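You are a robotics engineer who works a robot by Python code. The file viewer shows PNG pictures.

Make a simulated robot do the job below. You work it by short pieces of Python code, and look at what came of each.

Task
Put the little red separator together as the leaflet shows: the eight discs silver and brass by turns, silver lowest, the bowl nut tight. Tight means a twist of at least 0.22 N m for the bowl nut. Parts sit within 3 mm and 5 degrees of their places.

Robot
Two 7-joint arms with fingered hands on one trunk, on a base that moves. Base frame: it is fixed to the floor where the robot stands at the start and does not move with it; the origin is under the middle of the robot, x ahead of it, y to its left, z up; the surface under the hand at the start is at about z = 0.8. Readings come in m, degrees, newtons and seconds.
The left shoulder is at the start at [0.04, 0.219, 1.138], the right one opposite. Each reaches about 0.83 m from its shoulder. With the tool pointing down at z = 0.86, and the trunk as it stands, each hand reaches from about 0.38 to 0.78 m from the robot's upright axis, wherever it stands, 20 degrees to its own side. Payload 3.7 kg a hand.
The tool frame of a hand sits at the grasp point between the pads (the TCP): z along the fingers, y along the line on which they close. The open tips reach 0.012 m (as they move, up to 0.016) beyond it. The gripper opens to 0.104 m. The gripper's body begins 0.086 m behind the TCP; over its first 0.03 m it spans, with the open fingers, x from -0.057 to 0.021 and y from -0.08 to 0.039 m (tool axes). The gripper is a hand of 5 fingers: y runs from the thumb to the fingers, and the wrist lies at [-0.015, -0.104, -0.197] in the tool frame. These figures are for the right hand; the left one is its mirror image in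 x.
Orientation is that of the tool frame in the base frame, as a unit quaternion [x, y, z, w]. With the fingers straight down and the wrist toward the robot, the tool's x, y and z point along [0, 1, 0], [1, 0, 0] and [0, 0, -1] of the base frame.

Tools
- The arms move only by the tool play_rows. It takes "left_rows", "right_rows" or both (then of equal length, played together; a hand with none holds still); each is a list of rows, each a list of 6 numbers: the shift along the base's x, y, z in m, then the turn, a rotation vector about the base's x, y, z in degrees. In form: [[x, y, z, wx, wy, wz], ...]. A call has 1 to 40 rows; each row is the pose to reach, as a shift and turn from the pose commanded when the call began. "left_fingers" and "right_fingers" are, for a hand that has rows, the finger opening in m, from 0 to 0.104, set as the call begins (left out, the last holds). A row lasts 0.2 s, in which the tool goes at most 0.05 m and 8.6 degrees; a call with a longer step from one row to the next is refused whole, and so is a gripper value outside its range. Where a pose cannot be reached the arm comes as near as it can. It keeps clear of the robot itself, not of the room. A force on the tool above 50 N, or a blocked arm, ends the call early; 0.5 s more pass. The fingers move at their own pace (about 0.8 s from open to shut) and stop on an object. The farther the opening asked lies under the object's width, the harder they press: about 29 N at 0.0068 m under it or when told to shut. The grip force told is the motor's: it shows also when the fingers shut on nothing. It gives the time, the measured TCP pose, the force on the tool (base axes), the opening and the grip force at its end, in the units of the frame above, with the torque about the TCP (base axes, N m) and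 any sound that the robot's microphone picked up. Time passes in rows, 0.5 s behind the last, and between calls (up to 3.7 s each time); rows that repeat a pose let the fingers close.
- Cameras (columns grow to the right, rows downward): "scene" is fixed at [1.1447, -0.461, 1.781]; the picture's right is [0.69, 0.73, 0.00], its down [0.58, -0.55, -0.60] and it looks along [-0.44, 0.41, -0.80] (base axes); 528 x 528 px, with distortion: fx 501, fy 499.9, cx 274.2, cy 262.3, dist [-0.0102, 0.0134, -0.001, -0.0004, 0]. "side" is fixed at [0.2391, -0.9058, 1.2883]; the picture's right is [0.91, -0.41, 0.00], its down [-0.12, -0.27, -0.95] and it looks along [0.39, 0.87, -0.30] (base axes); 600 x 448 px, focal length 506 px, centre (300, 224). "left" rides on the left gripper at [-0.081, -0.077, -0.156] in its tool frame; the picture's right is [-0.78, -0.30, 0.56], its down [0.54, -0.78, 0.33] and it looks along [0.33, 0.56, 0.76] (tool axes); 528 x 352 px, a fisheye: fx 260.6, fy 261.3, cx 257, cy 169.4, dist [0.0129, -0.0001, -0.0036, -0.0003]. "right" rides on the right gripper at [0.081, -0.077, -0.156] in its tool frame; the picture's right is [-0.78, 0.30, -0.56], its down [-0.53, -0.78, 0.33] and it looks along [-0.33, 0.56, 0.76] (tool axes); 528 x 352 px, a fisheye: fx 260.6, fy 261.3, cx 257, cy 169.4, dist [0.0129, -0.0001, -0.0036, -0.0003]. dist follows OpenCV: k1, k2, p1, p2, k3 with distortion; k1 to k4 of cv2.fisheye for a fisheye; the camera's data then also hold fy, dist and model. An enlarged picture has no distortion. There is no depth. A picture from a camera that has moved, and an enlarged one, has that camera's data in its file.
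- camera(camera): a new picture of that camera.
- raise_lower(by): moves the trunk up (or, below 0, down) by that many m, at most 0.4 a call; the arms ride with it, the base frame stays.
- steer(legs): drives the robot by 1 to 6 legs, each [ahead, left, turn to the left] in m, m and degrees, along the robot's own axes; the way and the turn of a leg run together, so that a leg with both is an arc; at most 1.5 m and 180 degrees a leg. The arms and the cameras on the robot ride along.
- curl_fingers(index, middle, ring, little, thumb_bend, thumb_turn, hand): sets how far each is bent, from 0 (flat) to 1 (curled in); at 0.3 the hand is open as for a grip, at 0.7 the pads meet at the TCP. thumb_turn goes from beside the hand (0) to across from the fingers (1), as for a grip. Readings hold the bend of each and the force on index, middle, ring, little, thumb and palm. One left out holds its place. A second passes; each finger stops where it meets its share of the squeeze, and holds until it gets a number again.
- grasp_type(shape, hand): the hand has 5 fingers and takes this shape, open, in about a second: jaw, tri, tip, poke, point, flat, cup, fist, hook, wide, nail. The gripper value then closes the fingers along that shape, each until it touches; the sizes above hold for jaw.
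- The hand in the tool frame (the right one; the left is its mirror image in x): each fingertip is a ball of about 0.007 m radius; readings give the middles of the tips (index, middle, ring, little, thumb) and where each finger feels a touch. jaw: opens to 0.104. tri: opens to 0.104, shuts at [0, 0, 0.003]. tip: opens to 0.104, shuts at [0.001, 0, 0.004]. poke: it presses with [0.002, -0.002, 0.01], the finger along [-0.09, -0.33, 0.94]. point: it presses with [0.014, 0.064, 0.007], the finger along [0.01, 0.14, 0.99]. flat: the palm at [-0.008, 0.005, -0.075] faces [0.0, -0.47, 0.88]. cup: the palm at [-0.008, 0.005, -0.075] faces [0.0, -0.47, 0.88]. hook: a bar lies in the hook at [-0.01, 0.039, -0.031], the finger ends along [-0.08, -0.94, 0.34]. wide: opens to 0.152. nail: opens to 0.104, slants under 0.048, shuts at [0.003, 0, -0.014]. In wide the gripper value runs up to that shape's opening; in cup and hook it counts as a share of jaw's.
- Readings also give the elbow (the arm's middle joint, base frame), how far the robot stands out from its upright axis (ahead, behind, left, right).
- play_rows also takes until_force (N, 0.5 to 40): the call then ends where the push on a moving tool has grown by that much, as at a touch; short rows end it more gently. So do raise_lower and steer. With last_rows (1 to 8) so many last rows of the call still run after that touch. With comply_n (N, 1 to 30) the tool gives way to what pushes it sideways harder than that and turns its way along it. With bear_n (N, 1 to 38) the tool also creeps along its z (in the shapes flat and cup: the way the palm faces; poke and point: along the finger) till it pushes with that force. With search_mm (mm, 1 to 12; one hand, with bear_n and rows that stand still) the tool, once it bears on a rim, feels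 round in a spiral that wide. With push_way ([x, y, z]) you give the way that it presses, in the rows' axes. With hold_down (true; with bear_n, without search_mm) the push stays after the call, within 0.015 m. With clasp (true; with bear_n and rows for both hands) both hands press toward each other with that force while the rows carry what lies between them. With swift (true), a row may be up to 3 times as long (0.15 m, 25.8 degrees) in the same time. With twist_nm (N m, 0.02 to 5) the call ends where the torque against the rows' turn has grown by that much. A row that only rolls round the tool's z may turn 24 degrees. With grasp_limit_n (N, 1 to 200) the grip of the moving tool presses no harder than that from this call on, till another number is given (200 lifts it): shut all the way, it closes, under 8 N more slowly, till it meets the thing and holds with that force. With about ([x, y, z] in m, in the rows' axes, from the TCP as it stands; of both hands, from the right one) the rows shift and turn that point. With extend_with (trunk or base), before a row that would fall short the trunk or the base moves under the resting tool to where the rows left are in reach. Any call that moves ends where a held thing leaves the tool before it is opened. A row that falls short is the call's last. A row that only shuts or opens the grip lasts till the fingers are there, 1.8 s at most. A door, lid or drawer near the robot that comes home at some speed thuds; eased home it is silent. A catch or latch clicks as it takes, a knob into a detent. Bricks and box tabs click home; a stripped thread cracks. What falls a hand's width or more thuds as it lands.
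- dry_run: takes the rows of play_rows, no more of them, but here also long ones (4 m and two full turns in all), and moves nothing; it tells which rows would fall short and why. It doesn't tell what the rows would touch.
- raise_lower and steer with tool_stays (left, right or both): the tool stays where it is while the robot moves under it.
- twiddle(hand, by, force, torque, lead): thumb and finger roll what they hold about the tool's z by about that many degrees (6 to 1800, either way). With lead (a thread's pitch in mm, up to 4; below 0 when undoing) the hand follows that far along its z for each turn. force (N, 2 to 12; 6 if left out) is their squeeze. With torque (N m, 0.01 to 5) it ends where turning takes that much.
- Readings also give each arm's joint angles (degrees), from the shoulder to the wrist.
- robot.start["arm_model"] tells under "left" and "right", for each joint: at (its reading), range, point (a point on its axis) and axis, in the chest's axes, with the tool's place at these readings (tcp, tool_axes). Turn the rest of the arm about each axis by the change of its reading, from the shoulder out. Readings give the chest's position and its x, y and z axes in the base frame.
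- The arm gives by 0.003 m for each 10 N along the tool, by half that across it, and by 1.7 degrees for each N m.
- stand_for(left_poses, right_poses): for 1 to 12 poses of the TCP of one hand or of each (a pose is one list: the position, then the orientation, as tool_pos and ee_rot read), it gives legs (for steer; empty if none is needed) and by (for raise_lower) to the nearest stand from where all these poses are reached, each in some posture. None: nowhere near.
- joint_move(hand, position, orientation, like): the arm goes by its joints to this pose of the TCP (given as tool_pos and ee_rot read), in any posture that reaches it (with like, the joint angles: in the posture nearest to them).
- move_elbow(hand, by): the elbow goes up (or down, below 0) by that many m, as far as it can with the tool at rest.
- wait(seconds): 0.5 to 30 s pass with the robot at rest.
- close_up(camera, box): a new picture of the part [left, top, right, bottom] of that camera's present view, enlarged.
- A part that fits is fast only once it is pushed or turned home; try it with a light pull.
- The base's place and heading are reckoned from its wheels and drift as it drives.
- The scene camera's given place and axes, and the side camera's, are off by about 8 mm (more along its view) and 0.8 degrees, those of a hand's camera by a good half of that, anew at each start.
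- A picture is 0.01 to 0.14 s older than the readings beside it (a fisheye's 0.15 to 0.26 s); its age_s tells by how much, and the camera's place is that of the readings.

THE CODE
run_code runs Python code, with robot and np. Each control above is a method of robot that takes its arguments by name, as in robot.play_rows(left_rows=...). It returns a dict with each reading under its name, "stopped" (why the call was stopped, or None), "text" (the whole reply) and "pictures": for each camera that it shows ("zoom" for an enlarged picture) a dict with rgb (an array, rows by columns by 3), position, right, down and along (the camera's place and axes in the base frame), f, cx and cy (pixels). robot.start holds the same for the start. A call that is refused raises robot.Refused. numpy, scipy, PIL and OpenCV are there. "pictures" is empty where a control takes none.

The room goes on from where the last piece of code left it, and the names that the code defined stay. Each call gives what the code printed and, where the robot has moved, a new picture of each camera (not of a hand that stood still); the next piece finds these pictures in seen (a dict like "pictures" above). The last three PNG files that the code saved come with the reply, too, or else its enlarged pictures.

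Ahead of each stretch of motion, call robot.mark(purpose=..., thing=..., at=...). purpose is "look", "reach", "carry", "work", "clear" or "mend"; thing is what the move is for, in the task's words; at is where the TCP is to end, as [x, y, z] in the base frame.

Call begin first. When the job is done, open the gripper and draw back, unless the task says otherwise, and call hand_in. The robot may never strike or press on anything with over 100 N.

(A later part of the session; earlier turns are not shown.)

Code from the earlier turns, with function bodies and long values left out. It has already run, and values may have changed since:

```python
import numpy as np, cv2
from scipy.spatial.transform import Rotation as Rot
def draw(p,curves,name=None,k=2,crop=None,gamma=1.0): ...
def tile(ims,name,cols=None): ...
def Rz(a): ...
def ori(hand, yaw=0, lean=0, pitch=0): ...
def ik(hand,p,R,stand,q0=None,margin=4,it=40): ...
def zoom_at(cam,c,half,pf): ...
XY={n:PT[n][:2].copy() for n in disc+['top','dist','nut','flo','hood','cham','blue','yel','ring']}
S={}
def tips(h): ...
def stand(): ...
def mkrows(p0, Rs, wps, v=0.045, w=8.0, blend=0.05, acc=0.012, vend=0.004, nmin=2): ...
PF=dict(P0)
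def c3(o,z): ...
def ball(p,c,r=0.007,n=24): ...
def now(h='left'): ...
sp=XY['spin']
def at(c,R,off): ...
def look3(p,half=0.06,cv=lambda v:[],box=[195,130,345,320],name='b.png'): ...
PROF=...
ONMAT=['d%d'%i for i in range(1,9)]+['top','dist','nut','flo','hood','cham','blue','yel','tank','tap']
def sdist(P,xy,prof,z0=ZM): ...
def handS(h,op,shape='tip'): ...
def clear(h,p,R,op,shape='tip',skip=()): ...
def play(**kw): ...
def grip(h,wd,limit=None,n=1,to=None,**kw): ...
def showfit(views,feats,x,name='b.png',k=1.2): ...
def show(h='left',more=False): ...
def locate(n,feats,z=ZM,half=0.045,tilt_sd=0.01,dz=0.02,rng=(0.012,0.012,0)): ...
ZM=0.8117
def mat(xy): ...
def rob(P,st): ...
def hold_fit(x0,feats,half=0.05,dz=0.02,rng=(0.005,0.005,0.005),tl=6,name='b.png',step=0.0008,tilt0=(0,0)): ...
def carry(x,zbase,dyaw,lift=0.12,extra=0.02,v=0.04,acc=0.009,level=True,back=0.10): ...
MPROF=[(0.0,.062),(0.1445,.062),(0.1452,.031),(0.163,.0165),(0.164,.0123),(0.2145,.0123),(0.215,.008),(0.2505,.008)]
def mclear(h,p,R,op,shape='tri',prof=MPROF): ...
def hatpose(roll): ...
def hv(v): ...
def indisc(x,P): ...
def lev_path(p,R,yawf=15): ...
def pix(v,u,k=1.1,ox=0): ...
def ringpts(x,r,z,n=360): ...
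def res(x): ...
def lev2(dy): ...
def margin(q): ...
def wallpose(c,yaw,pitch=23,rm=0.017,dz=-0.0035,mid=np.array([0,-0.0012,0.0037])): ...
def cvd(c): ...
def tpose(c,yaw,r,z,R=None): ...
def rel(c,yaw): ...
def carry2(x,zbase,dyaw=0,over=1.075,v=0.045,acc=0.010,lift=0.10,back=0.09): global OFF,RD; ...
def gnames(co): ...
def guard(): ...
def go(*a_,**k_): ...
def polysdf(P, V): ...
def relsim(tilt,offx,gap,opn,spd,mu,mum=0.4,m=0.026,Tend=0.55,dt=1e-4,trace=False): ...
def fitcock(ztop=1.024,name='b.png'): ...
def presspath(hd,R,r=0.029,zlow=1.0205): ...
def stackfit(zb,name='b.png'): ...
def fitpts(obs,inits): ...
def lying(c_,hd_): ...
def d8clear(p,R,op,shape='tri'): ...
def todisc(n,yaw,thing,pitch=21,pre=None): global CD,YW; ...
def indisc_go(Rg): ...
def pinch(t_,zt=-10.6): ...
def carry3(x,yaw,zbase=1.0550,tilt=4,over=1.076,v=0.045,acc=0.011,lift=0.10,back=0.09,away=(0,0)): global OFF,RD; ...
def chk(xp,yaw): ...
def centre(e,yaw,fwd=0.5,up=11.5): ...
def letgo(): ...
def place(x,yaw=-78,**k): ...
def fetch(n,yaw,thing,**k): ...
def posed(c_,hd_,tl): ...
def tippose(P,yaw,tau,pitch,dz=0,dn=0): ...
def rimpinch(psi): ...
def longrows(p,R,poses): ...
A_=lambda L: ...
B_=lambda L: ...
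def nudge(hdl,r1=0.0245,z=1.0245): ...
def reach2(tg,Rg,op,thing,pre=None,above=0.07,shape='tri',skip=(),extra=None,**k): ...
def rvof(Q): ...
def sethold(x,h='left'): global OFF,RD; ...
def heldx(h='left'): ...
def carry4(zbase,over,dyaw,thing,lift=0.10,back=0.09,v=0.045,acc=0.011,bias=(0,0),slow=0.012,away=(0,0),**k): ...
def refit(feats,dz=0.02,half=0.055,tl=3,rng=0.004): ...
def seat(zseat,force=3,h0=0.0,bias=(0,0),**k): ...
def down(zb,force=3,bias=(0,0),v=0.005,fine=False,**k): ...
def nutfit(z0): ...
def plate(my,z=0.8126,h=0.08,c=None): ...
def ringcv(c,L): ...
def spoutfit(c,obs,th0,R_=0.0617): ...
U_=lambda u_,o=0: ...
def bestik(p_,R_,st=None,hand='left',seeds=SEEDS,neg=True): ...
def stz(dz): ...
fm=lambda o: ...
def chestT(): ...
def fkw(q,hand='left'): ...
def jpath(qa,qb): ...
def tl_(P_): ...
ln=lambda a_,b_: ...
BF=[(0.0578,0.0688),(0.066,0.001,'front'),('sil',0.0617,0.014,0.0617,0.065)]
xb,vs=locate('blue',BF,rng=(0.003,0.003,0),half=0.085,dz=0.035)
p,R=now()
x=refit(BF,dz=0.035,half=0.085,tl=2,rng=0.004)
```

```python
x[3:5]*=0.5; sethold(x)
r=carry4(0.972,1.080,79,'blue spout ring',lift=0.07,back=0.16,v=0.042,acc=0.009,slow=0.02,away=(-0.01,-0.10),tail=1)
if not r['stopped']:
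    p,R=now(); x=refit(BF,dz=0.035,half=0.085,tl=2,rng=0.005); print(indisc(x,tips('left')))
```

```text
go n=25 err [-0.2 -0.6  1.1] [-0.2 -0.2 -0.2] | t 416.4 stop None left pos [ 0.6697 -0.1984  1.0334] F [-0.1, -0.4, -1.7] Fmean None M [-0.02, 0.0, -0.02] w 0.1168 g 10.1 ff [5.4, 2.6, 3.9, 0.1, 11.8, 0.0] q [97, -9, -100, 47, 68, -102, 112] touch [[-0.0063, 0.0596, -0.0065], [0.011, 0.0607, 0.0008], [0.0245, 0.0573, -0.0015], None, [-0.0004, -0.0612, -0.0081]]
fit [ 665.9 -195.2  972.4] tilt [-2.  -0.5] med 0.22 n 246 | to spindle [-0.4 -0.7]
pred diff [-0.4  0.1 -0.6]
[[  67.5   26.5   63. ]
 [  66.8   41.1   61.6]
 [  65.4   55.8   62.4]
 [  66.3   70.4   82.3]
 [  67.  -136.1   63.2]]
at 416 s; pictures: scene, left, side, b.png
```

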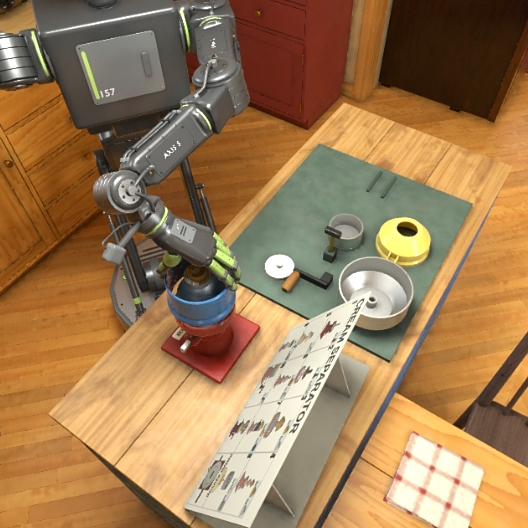

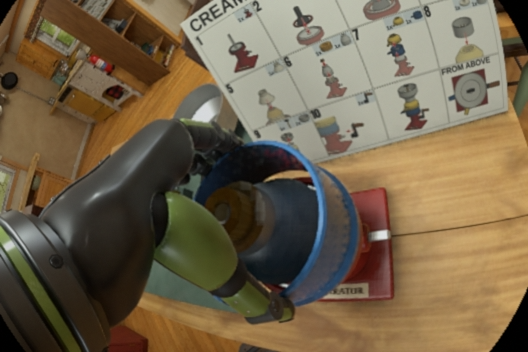

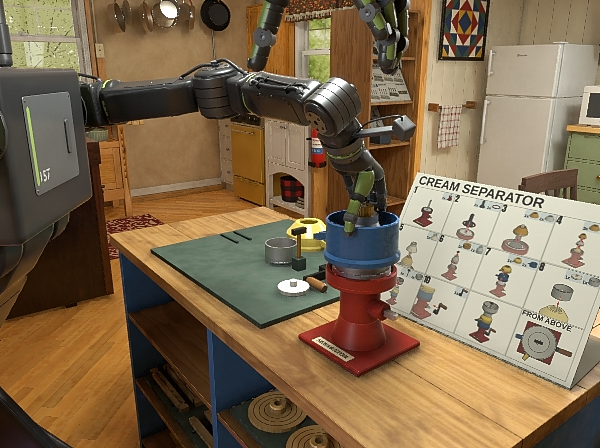

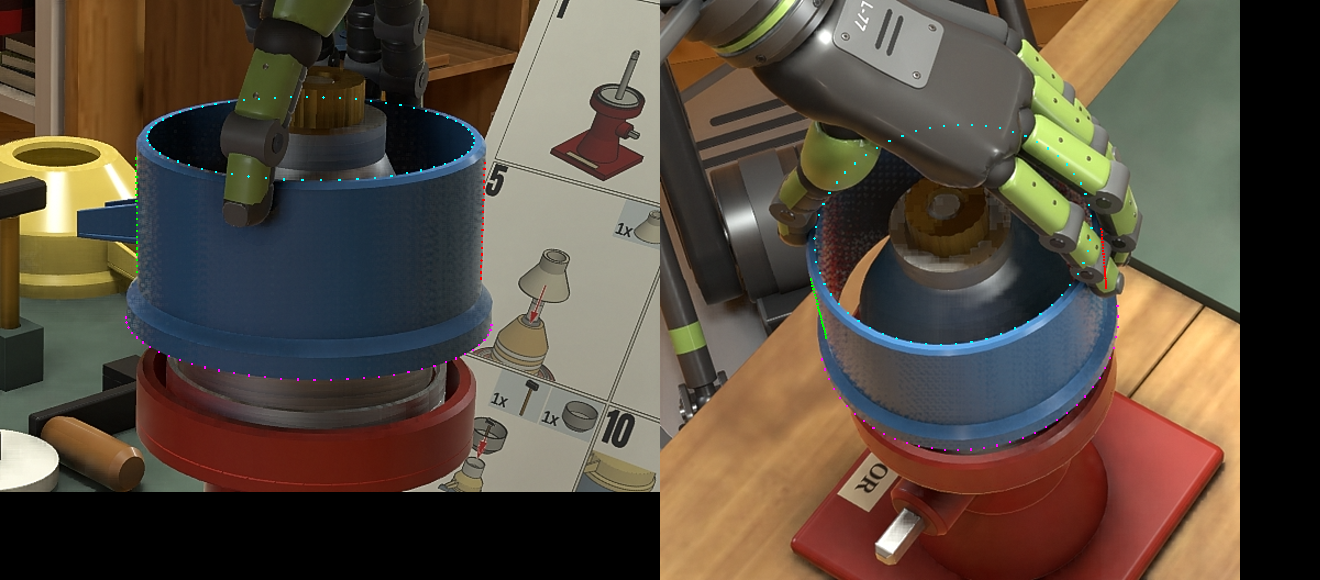

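```python
import inspect
print(now('left'))
print(BF)
print(ONMAT)
```

```text
(array([ 0.66965641, -0.19841624,  1.03336248]), array([[-0.61649456,  0.78731591,  0.00825319],
       [ 0.78733031,  0.61652784, -0.00209793],
       [-0.00674006,  0.00520463, -0.99996374]]))
[(0.0578, 0.0688), (0.066, 0.001, 'front'), ('sil', 0.0617, 0.014, 0.0617, 0.065)]
['flo', 'cham', 'blue', 'yel', 'tank', 'tap']
at 416 s; pictures: none, as the robot has not moved
```

```python
xb=heldx(); print(xb.round(4))
def spoutcv(c,th,h=0.0118,zr=0.0345,zt=0.021,ht=0.0093,R_=0.0617):
    rr=np.sqrt(R_**2-h*h)
    P=np.array([[rr,h,zr],[0.110,ht,zt],[0.110,-ht,zt],[rr,-h,zr]])
    P=np.concatenate([np.linspace(P[i],P[i+1],20) for i in range(3)])
    return np.array(c)+P@Rz(th).T
vs=[zoom_at(k,xb[:3]+[-0.02,0.05,0.03],0.085,PF[k]) for k in('side','scene')]
tile([draw(v,[spoutcv(xb[:3],110.1)],k=1.4) for v in vs],'b.png')
tile([draw(v,[],k=1.4) for v in vs],'a.png')
```

```text
[ 0.6659 -0.1952  0.9724 -0.035  -0.0084]
at 416 s; pictures: b.png, a.png
```

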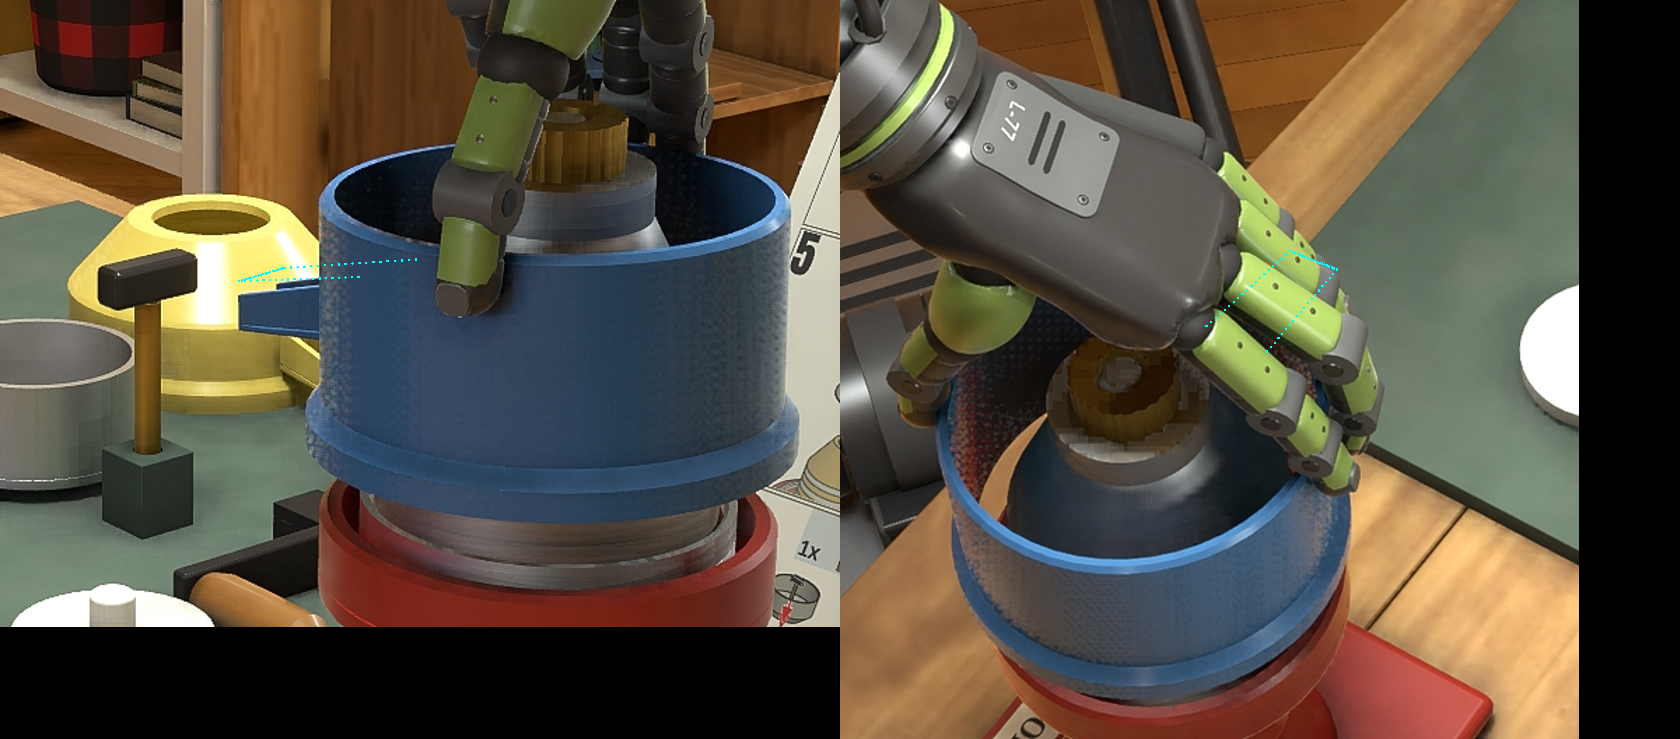

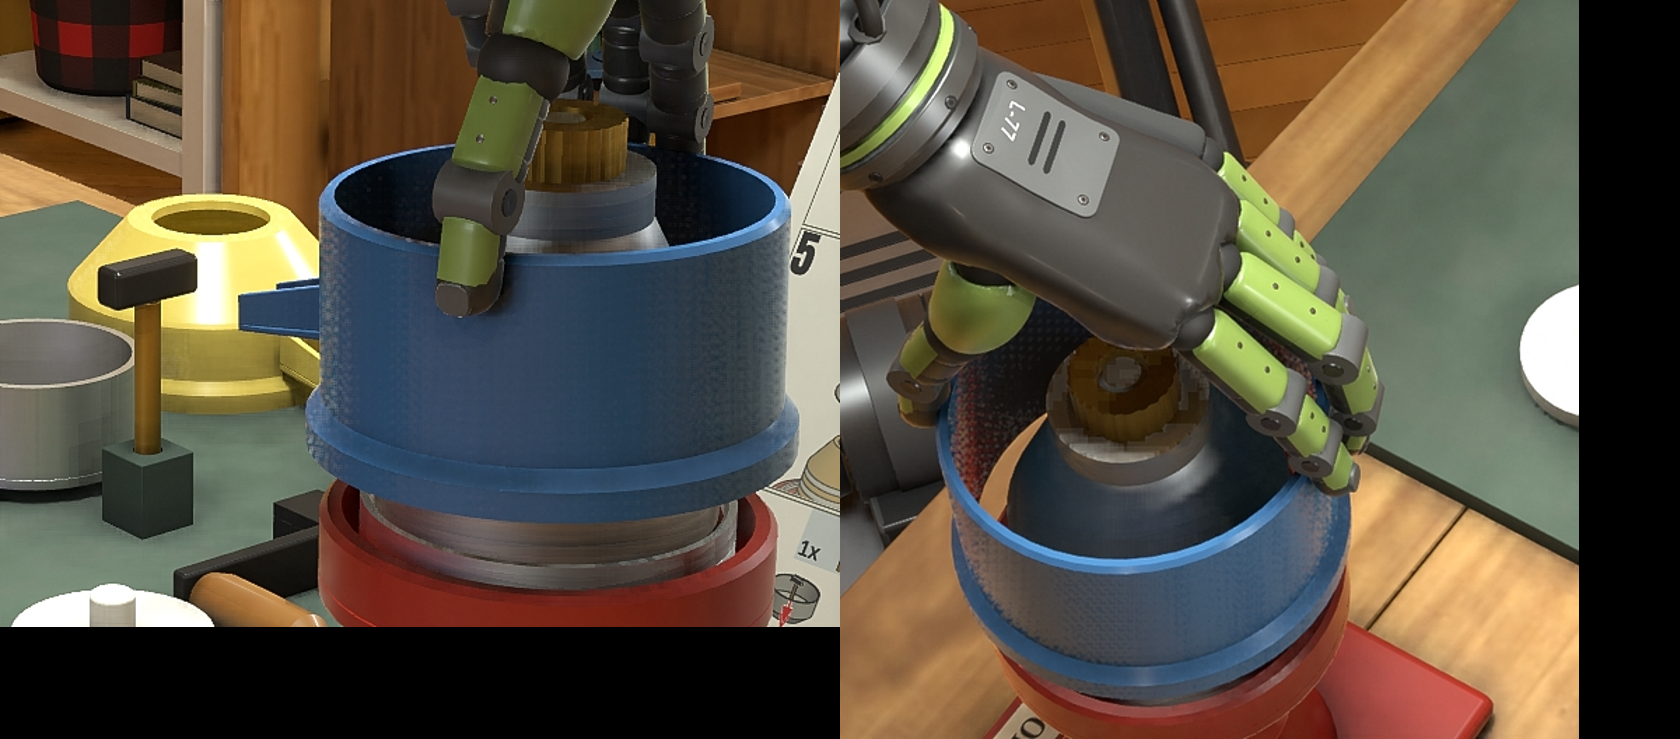

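```python
robot.mark(purpose='carry',thing='blue spout ring',at=(now('left')[0]+[0,0,-0.029]).tolist())
r=down(0.940,force=4,bias=(-0.0002,0.0004))
print(r['stopped']); show('left')
x=refit(BF,dz=0.035,half=0.085); print(x.round(4),np.degrees(x[3:5]).round(1),((x[:2]-sp)*1e3).round(1))
```

```text
go n=8 err [-1.  -0.7  3.6] [0.1 0.  0.1] | t 418.5 stop None left pos [ 0.6694 -0.2001  1.0043] F [1.4, 0.6, 1.7] Fmean None M [-0.04, 0.05, 0.01] w 0.1168 g 10.7 ff [5.6, 2.6, 3.9, 0.0, 11.5, 0.1] q [94, -12, -101, 42, 67, -100, 110] touch [[-0.0057, 0.0603, -0.0064], [0.0107, 0.061, 0.001], [0.0253, 0.0576, -0.0013], None, [0.0005, -0.0613, -0.0078]]
base [ 6.651e-01 -1.946e-01  9.436e-01  2.300e-03  2.000e-04]
None
t 418.5 stop None left pos [ 0.6694 -0.2001  1.0043] F [1.4, 0.6, 1.7] Fmean None M [-0.04, 0.05, 0.01] w 0.1168 g 10.7 ff [5.6, 2.6, 3.9, 0.0, 11.5, 0.1] q [94, -12, -101, 42, 67, -100, 110] touch [[-0.0057, 0.0603, -0.0064], [0.0107, 0.061, 0.001], [0.0253, 0.0576, -0.0013], None, [0.0005, -0.0613, -0.0078]]
fit [ 666.7 -193.9  943.5] tilt [-0.  0.] med 0.21 n 237 | to spindle [0.4 0.5]
pred diff [ 1.6  0.7 -0. ]
[ 6.667e-01 -1.939e-01  9.435e-01 -4.000e-04  4.000e-04] [-0.  0.] [0.4 0.5]
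at 418 s; pictures: scene, left, side, b.png
```

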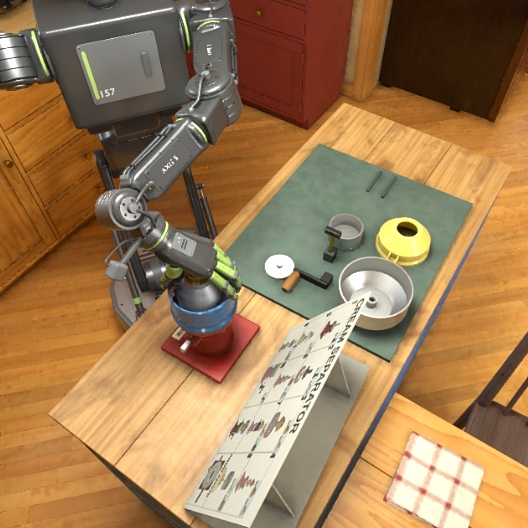

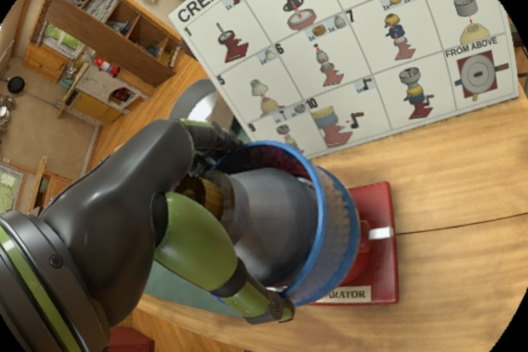

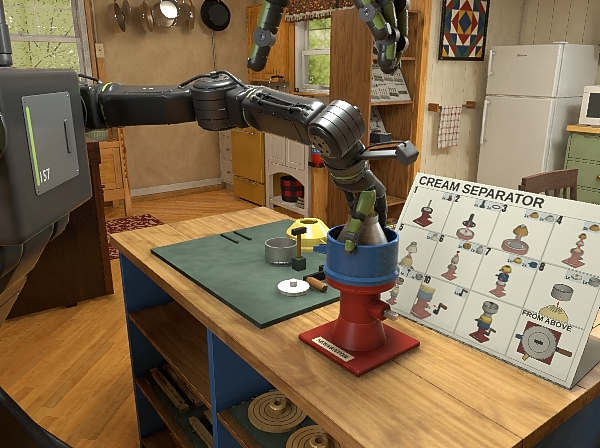

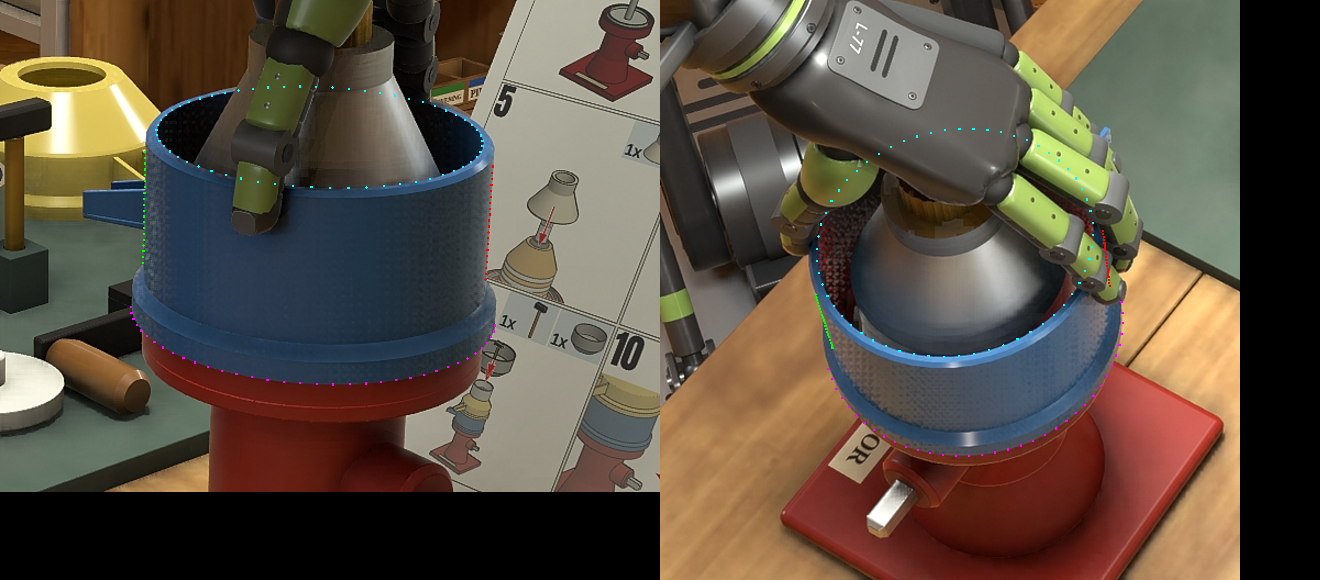

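```python
xblue=x.copy()
v=zoom_at('side',xblue[:3]+Rz(110)@[0.09,0,0.02],0.035,PF['side'])
v2=zoom_at('scene',xblue[:3]+Rz(110)@[0.09,0,0.02],0.035,PF['scene'])
tile([draw(v,[spoutcv(xblue[:3],110.1)],k=1.4),draw(v2,[spoutcv(xblue[:3],110.1)],k=1.4)],'a.png')
YF=[(0.0256,0.067),(0.066,0.001,'front'),('sil',0.062,0.014,0.062,0.034),('sil',0.060,0.039,0.038,0.064)]
xy_,vs=locate('yel',YF,half=0.10,dz=0.03,rng=(0.006,0.006,0))
showfit(vs,YF,xy_,'b.png',1.5)
tile([draw(v_,[spoutcv(xy_[:3],-74.9)],k=1.5) for v_ in vs],'c.png')
```

```text
fit [792.9 313.7 811.8] tilt [ 0.4 -0.1] med 0.34 n 313 | to spindle [126.6 508.2]
at 418 s; pictures: a.png, b.png, c.png
```

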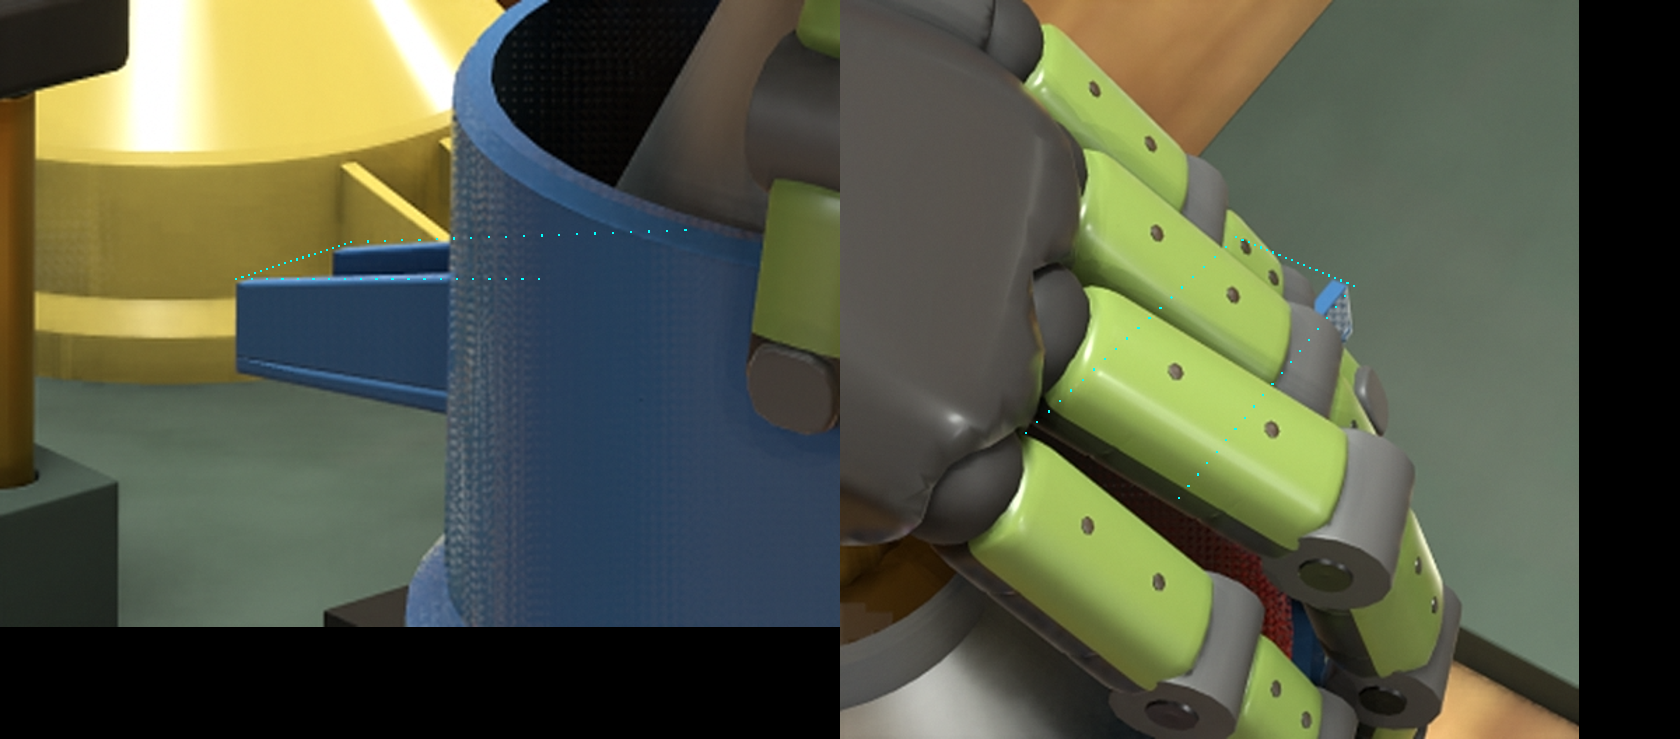

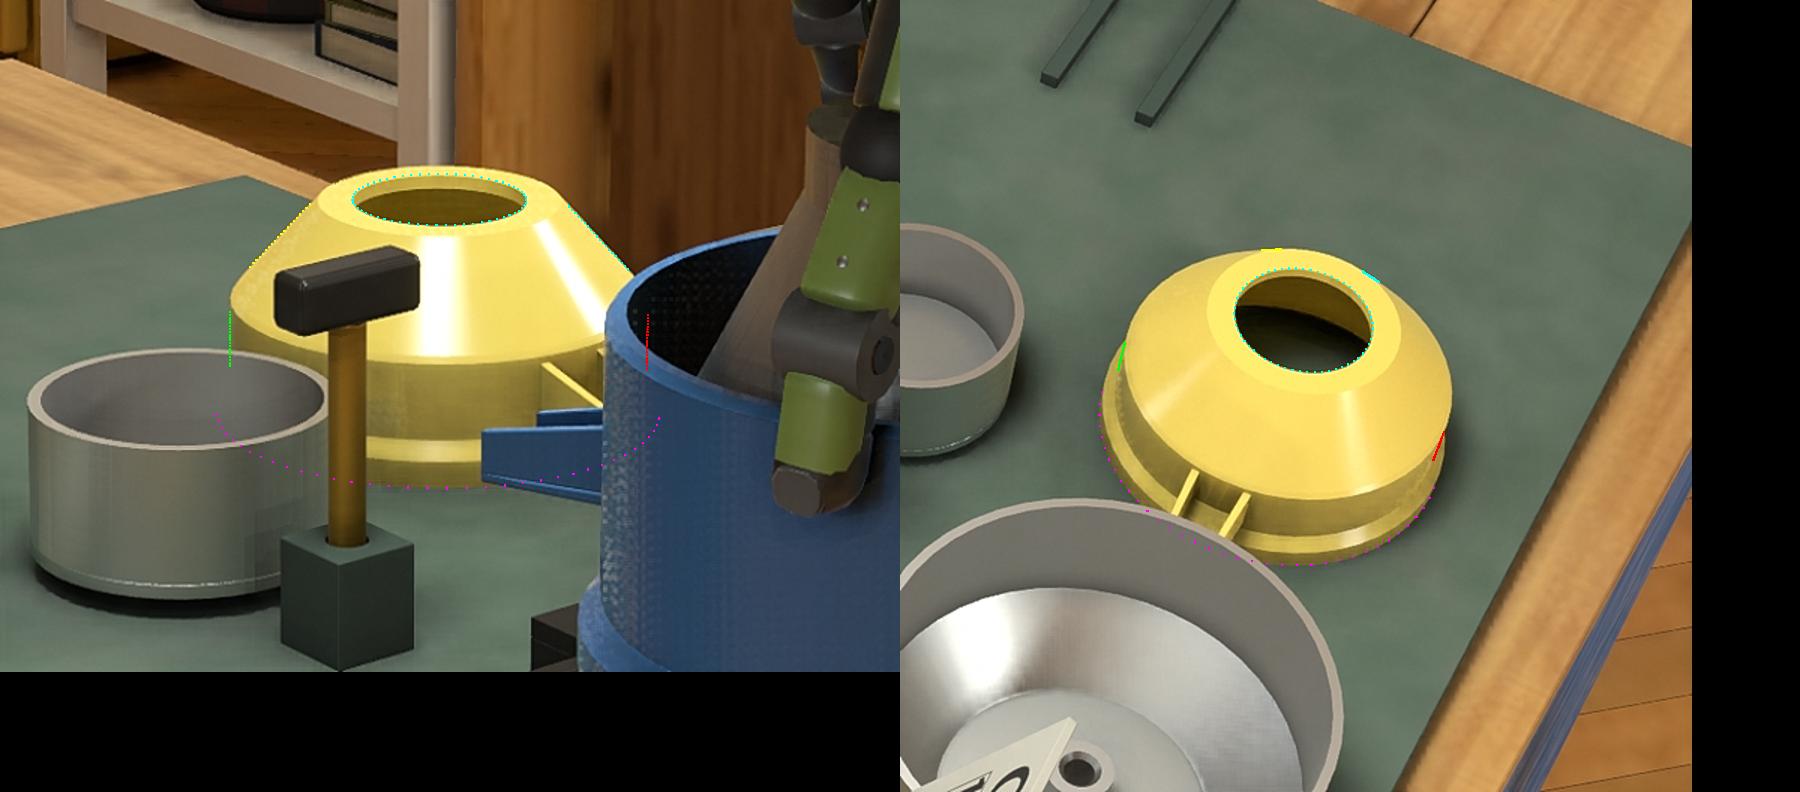

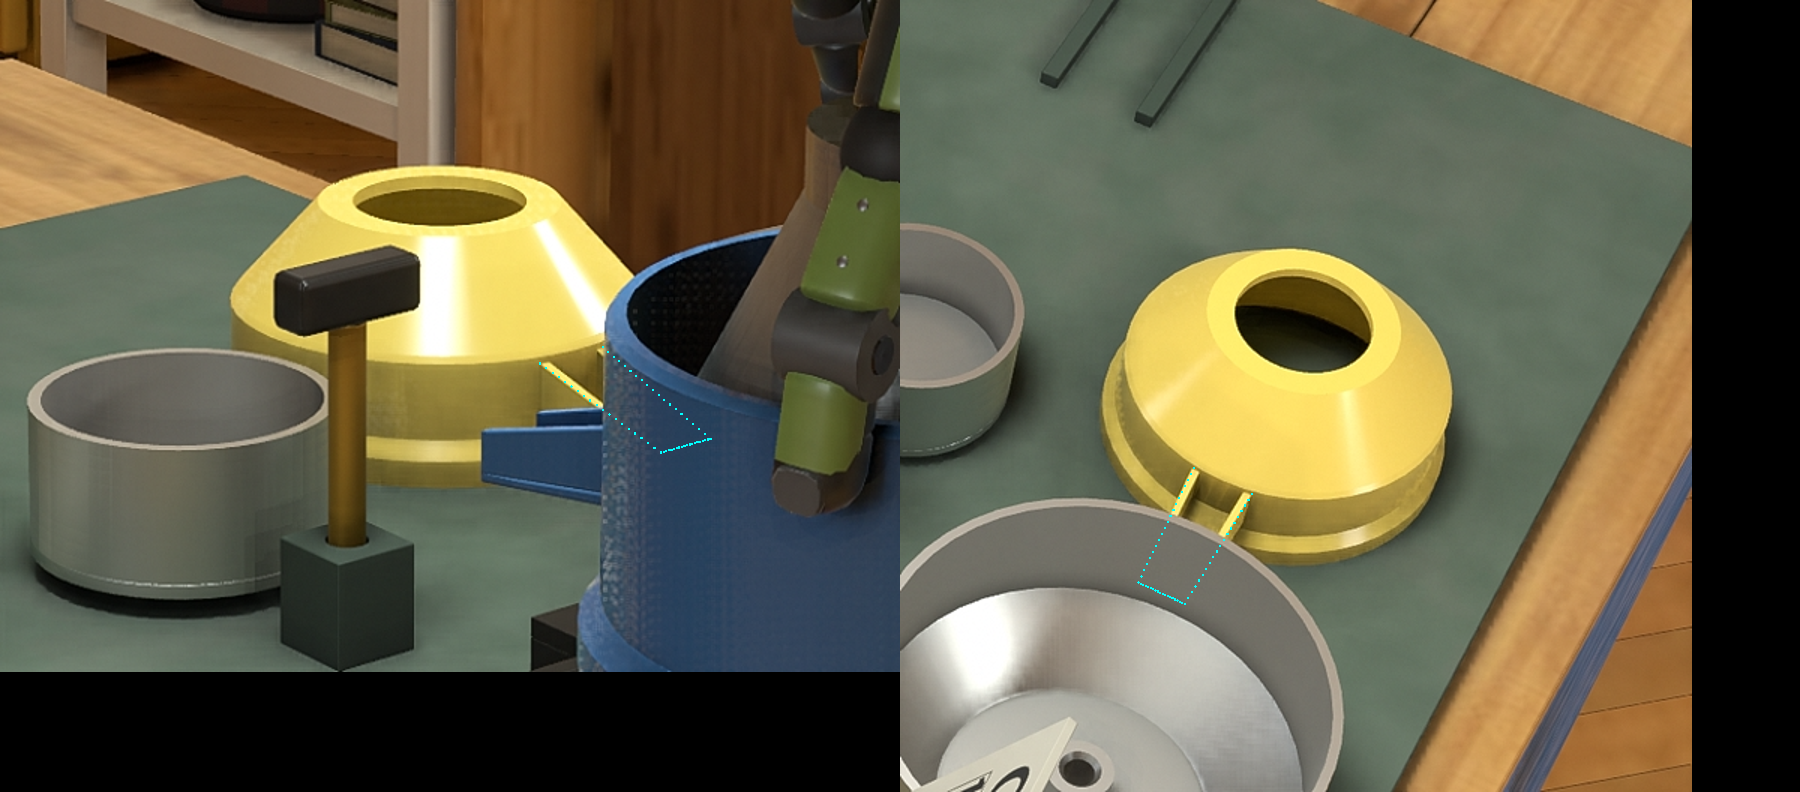

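```python
print(MPROF); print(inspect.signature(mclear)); 
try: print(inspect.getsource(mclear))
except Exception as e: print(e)
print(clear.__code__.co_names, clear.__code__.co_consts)
if 'blue' in ONMAT: ONMAT.remove('blue')
XY['yel']=xy_[:2].copy()
for yaw in (35,45,50,55,60,70):
    Rg=ori('left',yaw); tg=at(np.r_[xy_[:2],ZM+0.0275],Rg,[0.006,0,0])
    print(yaw,tg.round(4),clear('left',tg,Rg,0.138,'wide',skip=('yel',))[:3])
q0=S['left_joints'] if 'left_joints' in S else None
print([k for k in S.keys()])
```

```text
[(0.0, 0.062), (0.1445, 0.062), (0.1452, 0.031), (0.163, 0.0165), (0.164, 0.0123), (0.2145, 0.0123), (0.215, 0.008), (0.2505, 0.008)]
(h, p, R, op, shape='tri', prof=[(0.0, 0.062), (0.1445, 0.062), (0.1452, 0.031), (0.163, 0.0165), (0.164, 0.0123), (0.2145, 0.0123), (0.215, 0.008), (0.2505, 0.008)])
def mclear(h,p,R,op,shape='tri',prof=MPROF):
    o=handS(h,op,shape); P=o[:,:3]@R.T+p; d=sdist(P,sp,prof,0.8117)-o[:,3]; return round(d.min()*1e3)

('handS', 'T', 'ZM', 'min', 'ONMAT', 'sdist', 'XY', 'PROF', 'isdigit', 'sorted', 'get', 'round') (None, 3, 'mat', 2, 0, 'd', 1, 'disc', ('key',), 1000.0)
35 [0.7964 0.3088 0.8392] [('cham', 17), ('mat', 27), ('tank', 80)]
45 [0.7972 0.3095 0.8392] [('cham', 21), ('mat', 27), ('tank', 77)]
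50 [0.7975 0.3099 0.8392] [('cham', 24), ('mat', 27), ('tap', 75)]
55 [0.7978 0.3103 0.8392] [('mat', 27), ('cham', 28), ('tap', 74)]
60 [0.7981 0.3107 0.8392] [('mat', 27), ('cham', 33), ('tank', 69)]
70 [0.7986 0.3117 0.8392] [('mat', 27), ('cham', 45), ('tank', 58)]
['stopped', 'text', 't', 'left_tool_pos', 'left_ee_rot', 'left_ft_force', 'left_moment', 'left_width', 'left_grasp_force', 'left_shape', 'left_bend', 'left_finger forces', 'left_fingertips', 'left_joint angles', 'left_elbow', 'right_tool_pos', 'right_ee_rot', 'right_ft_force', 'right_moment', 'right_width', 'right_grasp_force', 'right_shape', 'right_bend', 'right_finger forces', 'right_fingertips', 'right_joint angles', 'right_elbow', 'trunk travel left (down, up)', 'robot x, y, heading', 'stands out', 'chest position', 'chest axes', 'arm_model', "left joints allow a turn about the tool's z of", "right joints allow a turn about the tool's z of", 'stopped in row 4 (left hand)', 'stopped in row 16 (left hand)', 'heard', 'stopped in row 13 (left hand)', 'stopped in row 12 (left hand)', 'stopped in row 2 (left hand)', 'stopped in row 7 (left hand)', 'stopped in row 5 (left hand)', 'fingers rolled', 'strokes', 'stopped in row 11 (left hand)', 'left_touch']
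at 418 s; pictures: none, as the robot has not moved
```

```python
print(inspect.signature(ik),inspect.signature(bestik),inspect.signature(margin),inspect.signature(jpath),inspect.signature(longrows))
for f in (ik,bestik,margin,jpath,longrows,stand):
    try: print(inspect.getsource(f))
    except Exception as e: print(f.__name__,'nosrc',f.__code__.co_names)
p,R=now('left')
for yaw in (45,50,60):
    Rg=ori('left',yaw); tg=at(np.r_[xy_[:2],ZM+0.0275],Rg,[0.006,0,0])
    Rt=ori('left',yaw-110); tt=at(np.r_[sp,1.0315],Rt,[0.006,0,0])
    poses=[(p+[0,0,0.10],R),(tg+[0,0,0.12],Rg),(tg,Rg),(tg+[0,0,0.15],Rg),(tt+[0,0,0.10],Rt),(tt,Rt)]
    r=robot.dry_run(left_rows=longrows(p,R,poses)); print(yaw,r['text'][:400])
```

```text
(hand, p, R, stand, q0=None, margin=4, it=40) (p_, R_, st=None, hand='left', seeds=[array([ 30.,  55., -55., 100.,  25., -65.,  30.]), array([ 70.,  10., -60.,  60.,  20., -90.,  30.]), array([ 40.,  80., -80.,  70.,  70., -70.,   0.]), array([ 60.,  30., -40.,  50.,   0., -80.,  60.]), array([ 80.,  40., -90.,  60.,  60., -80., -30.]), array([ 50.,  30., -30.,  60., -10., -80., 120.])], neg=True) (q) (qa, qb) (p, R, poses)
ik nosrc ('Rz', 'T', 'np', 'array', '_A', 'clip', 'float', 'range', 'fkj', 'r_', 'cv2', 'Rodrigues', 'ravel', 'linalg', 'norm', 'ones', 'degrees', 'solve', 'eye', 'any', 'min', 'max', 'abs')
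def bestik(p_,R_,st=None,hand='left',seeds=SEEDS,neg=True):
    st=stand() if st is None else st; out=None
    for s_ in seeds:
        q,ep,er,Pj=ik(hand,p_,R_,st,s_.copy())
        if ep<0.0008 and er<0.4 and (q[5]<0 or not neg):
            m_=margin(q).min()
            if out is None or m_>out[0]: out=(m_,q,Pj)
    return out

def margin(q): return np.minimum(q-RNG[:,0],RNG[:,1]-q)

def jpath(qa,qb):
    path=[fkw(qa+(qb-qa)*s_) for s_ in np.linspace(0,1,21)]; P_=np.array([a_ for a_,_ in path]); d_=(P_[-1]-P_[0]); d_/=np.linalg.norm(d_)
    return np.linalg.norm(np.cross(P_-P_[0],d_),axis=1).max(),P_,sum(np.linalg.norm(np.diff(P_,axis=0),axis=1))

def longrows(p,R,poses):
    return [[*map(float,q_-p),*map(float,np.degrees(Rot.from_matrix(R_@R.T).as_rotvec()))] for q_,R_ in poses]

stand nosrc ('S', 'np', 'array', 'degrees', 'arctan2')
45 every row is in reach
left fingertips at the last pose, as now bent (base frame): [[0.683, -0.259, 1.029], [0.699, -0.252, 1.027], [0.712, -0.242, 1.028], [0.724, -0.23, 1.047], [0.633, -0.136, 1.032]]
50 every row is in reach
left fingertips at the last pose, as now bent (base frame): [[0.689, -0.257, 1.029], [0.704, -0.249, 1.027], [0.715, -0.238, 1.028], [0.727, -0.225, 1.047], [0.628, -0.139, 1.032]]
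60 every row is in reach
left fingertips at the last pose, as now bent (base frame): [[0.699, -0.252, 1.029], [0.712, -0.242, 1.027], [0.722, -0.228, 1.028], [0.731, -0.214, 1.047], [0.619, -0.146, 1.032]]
at 418 s; pictures: scene, side
```

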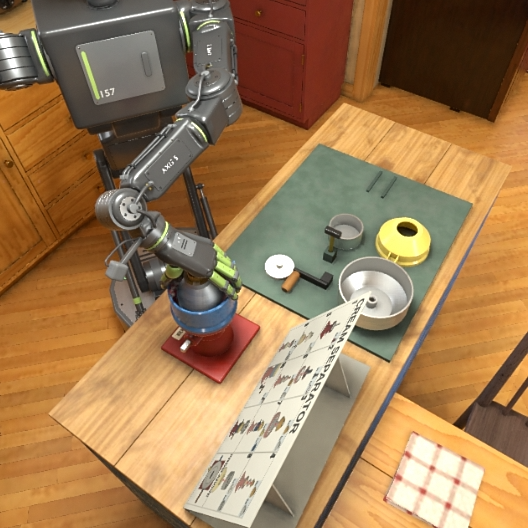

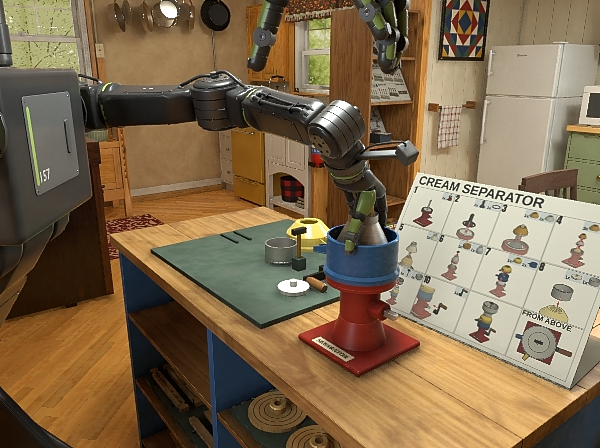

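```python
MP2=[(0.0,0.066),(0.140,0.066),(0.141,0.062),(0.2006,0.062),(0.201,0.043),(0.228,0.024),(0.2375,0.022),(0.238,0.012),(0.2530,0.012)]
p,R=now('left')
Rg=ori('left',52); tg=at(np.r_[xy_[:2],ZM+0.0275],Rg,[0.006,0,0])
pre=[(p+[0,0.002,0.105],R,0.035)]
d=(p-tg)[:2]; d/=np.linalg.norm(d)
w=pre+[(tg+[*(d*0.04),0.07+0.06],Rg,0.07),(tg+[0,0,0.042],Rg,0.02),(tg,Rg)]
rows=mkrows(p,R,w,acc=0.013,vend=0.002)
print([(int(r_[2]*1e3),mclear('left',p+r_[:3],Rot.from_rotvec(np.radians(r_[3:])).as_matrix()@R,0.138,'wide',MP2)) for r_ in rows])
print([clear('left',p+r_[:3],Rot.from_rotvec(np.radians(r_[3:])).as_matrix()@R,0.138,'wide')[0] for r_ in rows])
```

```text
[(8, 6), (30, 24), (64, 43), (95, 60), (91, 41), (79, 34), (67, 52), (55, 65), (42, 90), (30, 124), (18, 162), (6, 202), (-6, 236), (-18, 268), (-33, 296), (-61, 312), (-98, 318), (-128, 322), (-151, 320), (-163, 319), (-165, 319)]
[('mat', 199), ('mat', 221), ('mat', 255), ('tank', 284), ('tank', 259), ('tank', 225), ('tank', 195), ('tank', 170), ('tap', 150), ('tap', 131), ('tap', 121), ('tap', 105), ('tap', 81), ('tap', 67), ('tap', 59), ('tap', 58), ('yel', 35), ('yel', 16), ('yel', 3), ('yel', -5), ('yel', -6)]
at 418 s; pictures: none, as the robot has not moved
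```

```python
print(PROF['yel'])
o=handS('left',0.138,'wide'); P=o[:,:3]@Rg.T+tg
YP=[(0,0.066),(0.009,0.066),(0.012,0.062),(0.036,0.062),(0.067,0.0355)]
d_=sdist(P,xy_[:2],YP,ZM)-o[:,3]
for i in np.argsort(d_)[:8]: print((o[i]*1e3).round(0),(d_[i]*1e3).round(1))
d_=sdist(P,xy_[:2],PROF['yel'],ZM)-o[:,3]
for i in np.argsort(d_)[:4]: print('old',(o[i]*1e3).round(0),(d_[i]*1e3).round(1))
print(S['left_fingertips'], tips('left') )
```

```text
[(0, 0.066), (0.011, 0.066), (0.012, 0.062), (0.036, 0.062), (0.067, 0.036)]
[ -2.  59. -14.   8.] -6.1
[ -2.  59. -14.   8.] -6.1
[ -2.  63. -13.   8.] -4.0
[ -3.  57. -20.   8.] -3.9
[ 11.  64. -14.   8.] -2.5
[ 11.  64. -14.   8.] -2.5
[ -1.  68. -11.   8.] -1.7
[ -4.  56. -26.   8.] -1.6
old [ -2.  59. -14.   8.] -6.1
old [ -2.  59. -14.   8.] -6.1
old [ -2.  63. -13.   8.] -4.1
old [ -3.  57. -20.   8.] -4.0
[[-0.0066, 0.0661, -0.0011], [0.0104, 0.0667, 0.0008], [0.0268, 0.0623, 0.0003], [0.0429, 0.0564, -0.0193], [0.0001, -0.0666, -0.0038]] [[ 0.72546707 -0.16451219  1.00663334]
 [ 0.71544308 -0.15071007  1.00522226]
 [ 0.70185707 -0.14054914  1.00608575]
 [ 0.68728355 -0.13222205  1.02599685]
 [ 0.61694007 -0.24121525  1.00667415]]
at 418 s; pictures: none, as the robot has not moved
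```

```python
robot.mark(purpose='clear',thing='blue spout ring',at=p.tolist())
grip('left',0.139,limit=200,n=1)
r=reach2(tg,Rg,0.139,'yellow spout cover',pre=pre,shape='wide',skip=('yel',))
print(S['left_fingertips'])
vs=[zoom_at(k,np.r_[xy_[:2],ZM+0.04],0.10,PF[k]) for k in('side','scene')]
showfit(vs,YF,xy_,'b.png',1.3)
```

```text
t 419.6 stop None left pos [ 0.6694 -0.1991  1.0022] F [1.0, 0.6, 0.4] Fmean [0.51, 0.21, 1.09] M [-0.02, -0.01, 0.02] w 0.139 g 0.0 ff [0.0, 0.0, 0.0, 0.0, 0.1, 0.0] q [94, -12, -101, 42, 67, -100, 110] 
  tips [-0.0053, 0.0761, -0.0089] [0.0114, 0.0771, -0.0072] [-0.0004, -0.0779, -0.0089]
min clearance ('cham', 25)
go n=21 err [ 1.4 -0.1 -0.1] [-0.1  0.2  0.1] | t 424.7 stop None left pos [0.799  0.31   0.8391] F [-1.0, -0.3, -0.1] Fmean None M [0.01, 0.02, -0.03] w 0.1386 g 0.1 ff [0.1, 0.1, 0.0, 0.0, 0.1, 0.0] q [83, 54, -115, 69, 56, -65, 106] 
[[-0.0053, 0.0761, -0.0089], [0.0114, 0.0771, -0.0072], [0.028, 0.0767, -0.0114], [0.0438, 0.0714, -0.0297], [-0.0004, -0.0779, -0.0089]]
at 425 s; pictures: scene, left, side, b.png
```

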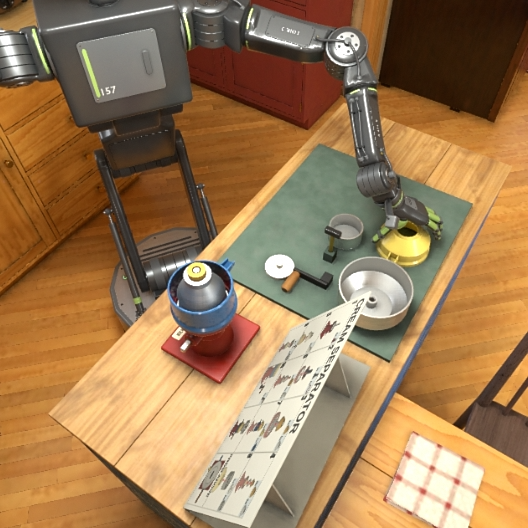

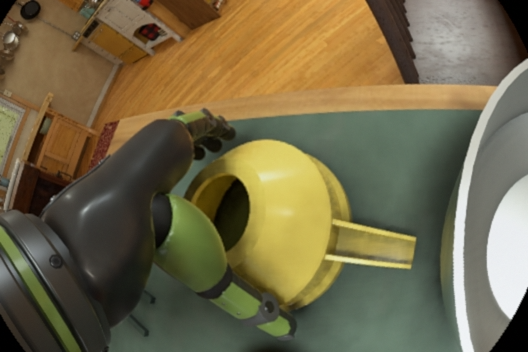

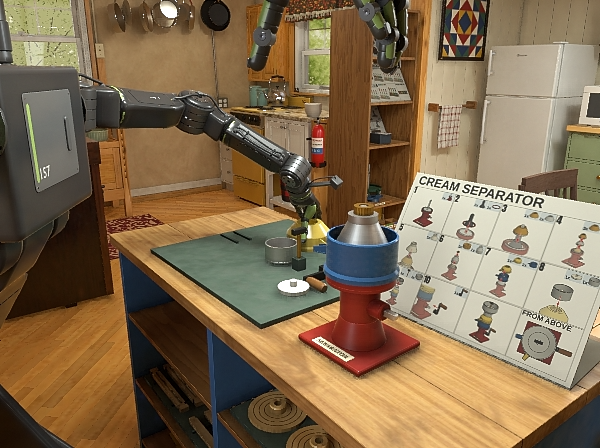

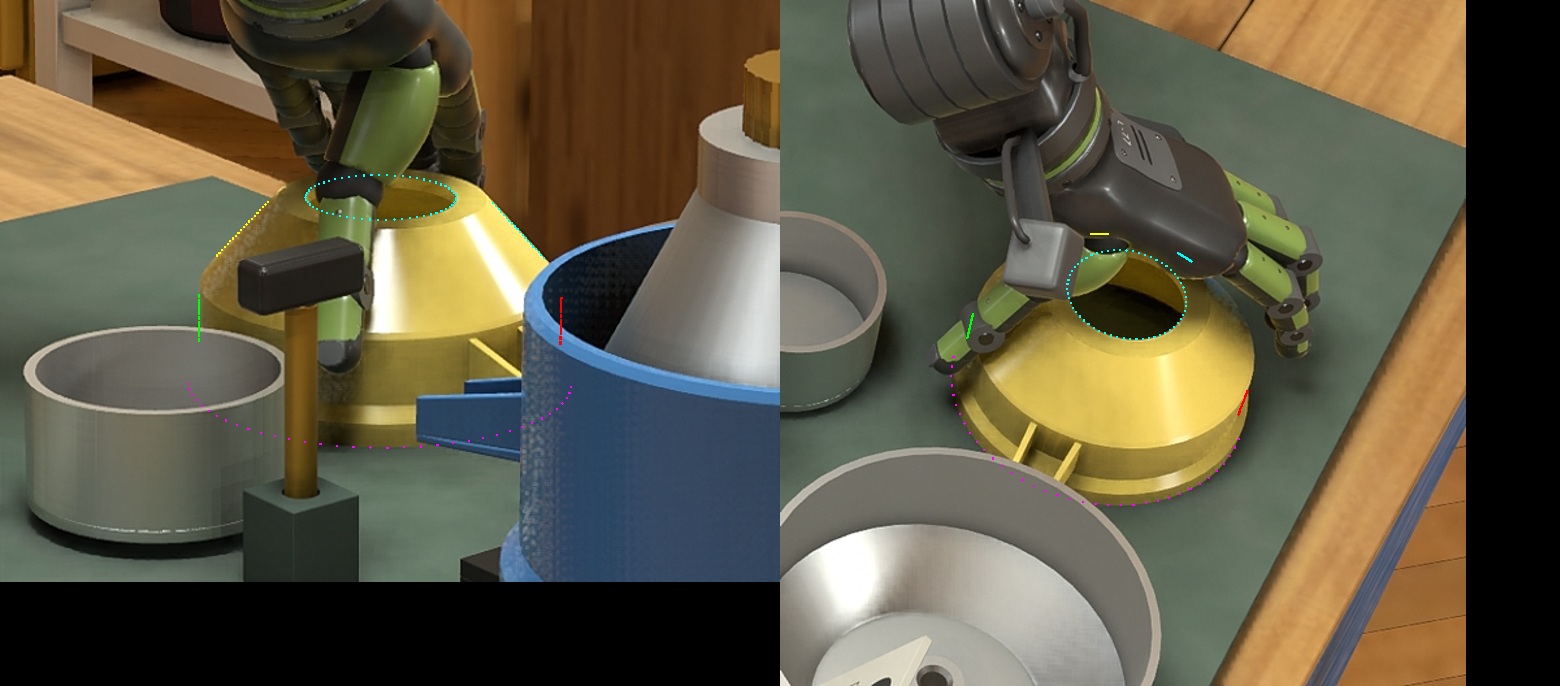

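```python
robot.mark(purpose='reach',thing='yellow spout cover',at=tg.tolist())
grip('left',0.100,limit=10,n=4,to=tg+[0,0,-0.001])
print(S['left_fingertips'])
xy2,vs=locate('yel',YF,half=0.10,dz=0.03,rng=(0.004,0.004,0))
showfit(vs,YF,xy2,'b.png',1.3)
```

```text
t 426.0 stop None left pos [0.7963 0.3091 0.8393] F [-0.1, 0.3, 3.0] Fmean [-0.16, 0.3, 2.22] M [0.04, -0.09, -0.06] w 0.1172 g 9.7 ff [6.7, 2.5, 2.7, 0.1, 13.1, 0.1] q [83, 54, -115, 69, 56, -65, 107] touch [[-0.0052, 0.0603, -0.0106], [0.01, 0.0593, 0.0007], [0.0262, 0.057, -0.0002], None, [0.0006, -0.0621, -0.009]]
  tips [-0.0057, 0.0664, -0.0009] [0.0109, 0.0648, 0.0014] [-0.0007, -0.0686, -0.0034]
[[-0.0057, 0.0664, -0.0009], [0.0109, 0.0648, 0.0014], [0.0283, 0.0618, -0.0006], [0.0426, 0.0568, -0.0192], [-0.0007, -0.0686, -0.0034]]
fit [791.4 311.7 811.8] tilt [-0.1 -0.2] med 0.44 n 261 | to spindle [125.1 506.2]
at 426 s; pictures: scene, left, side, b.png
```

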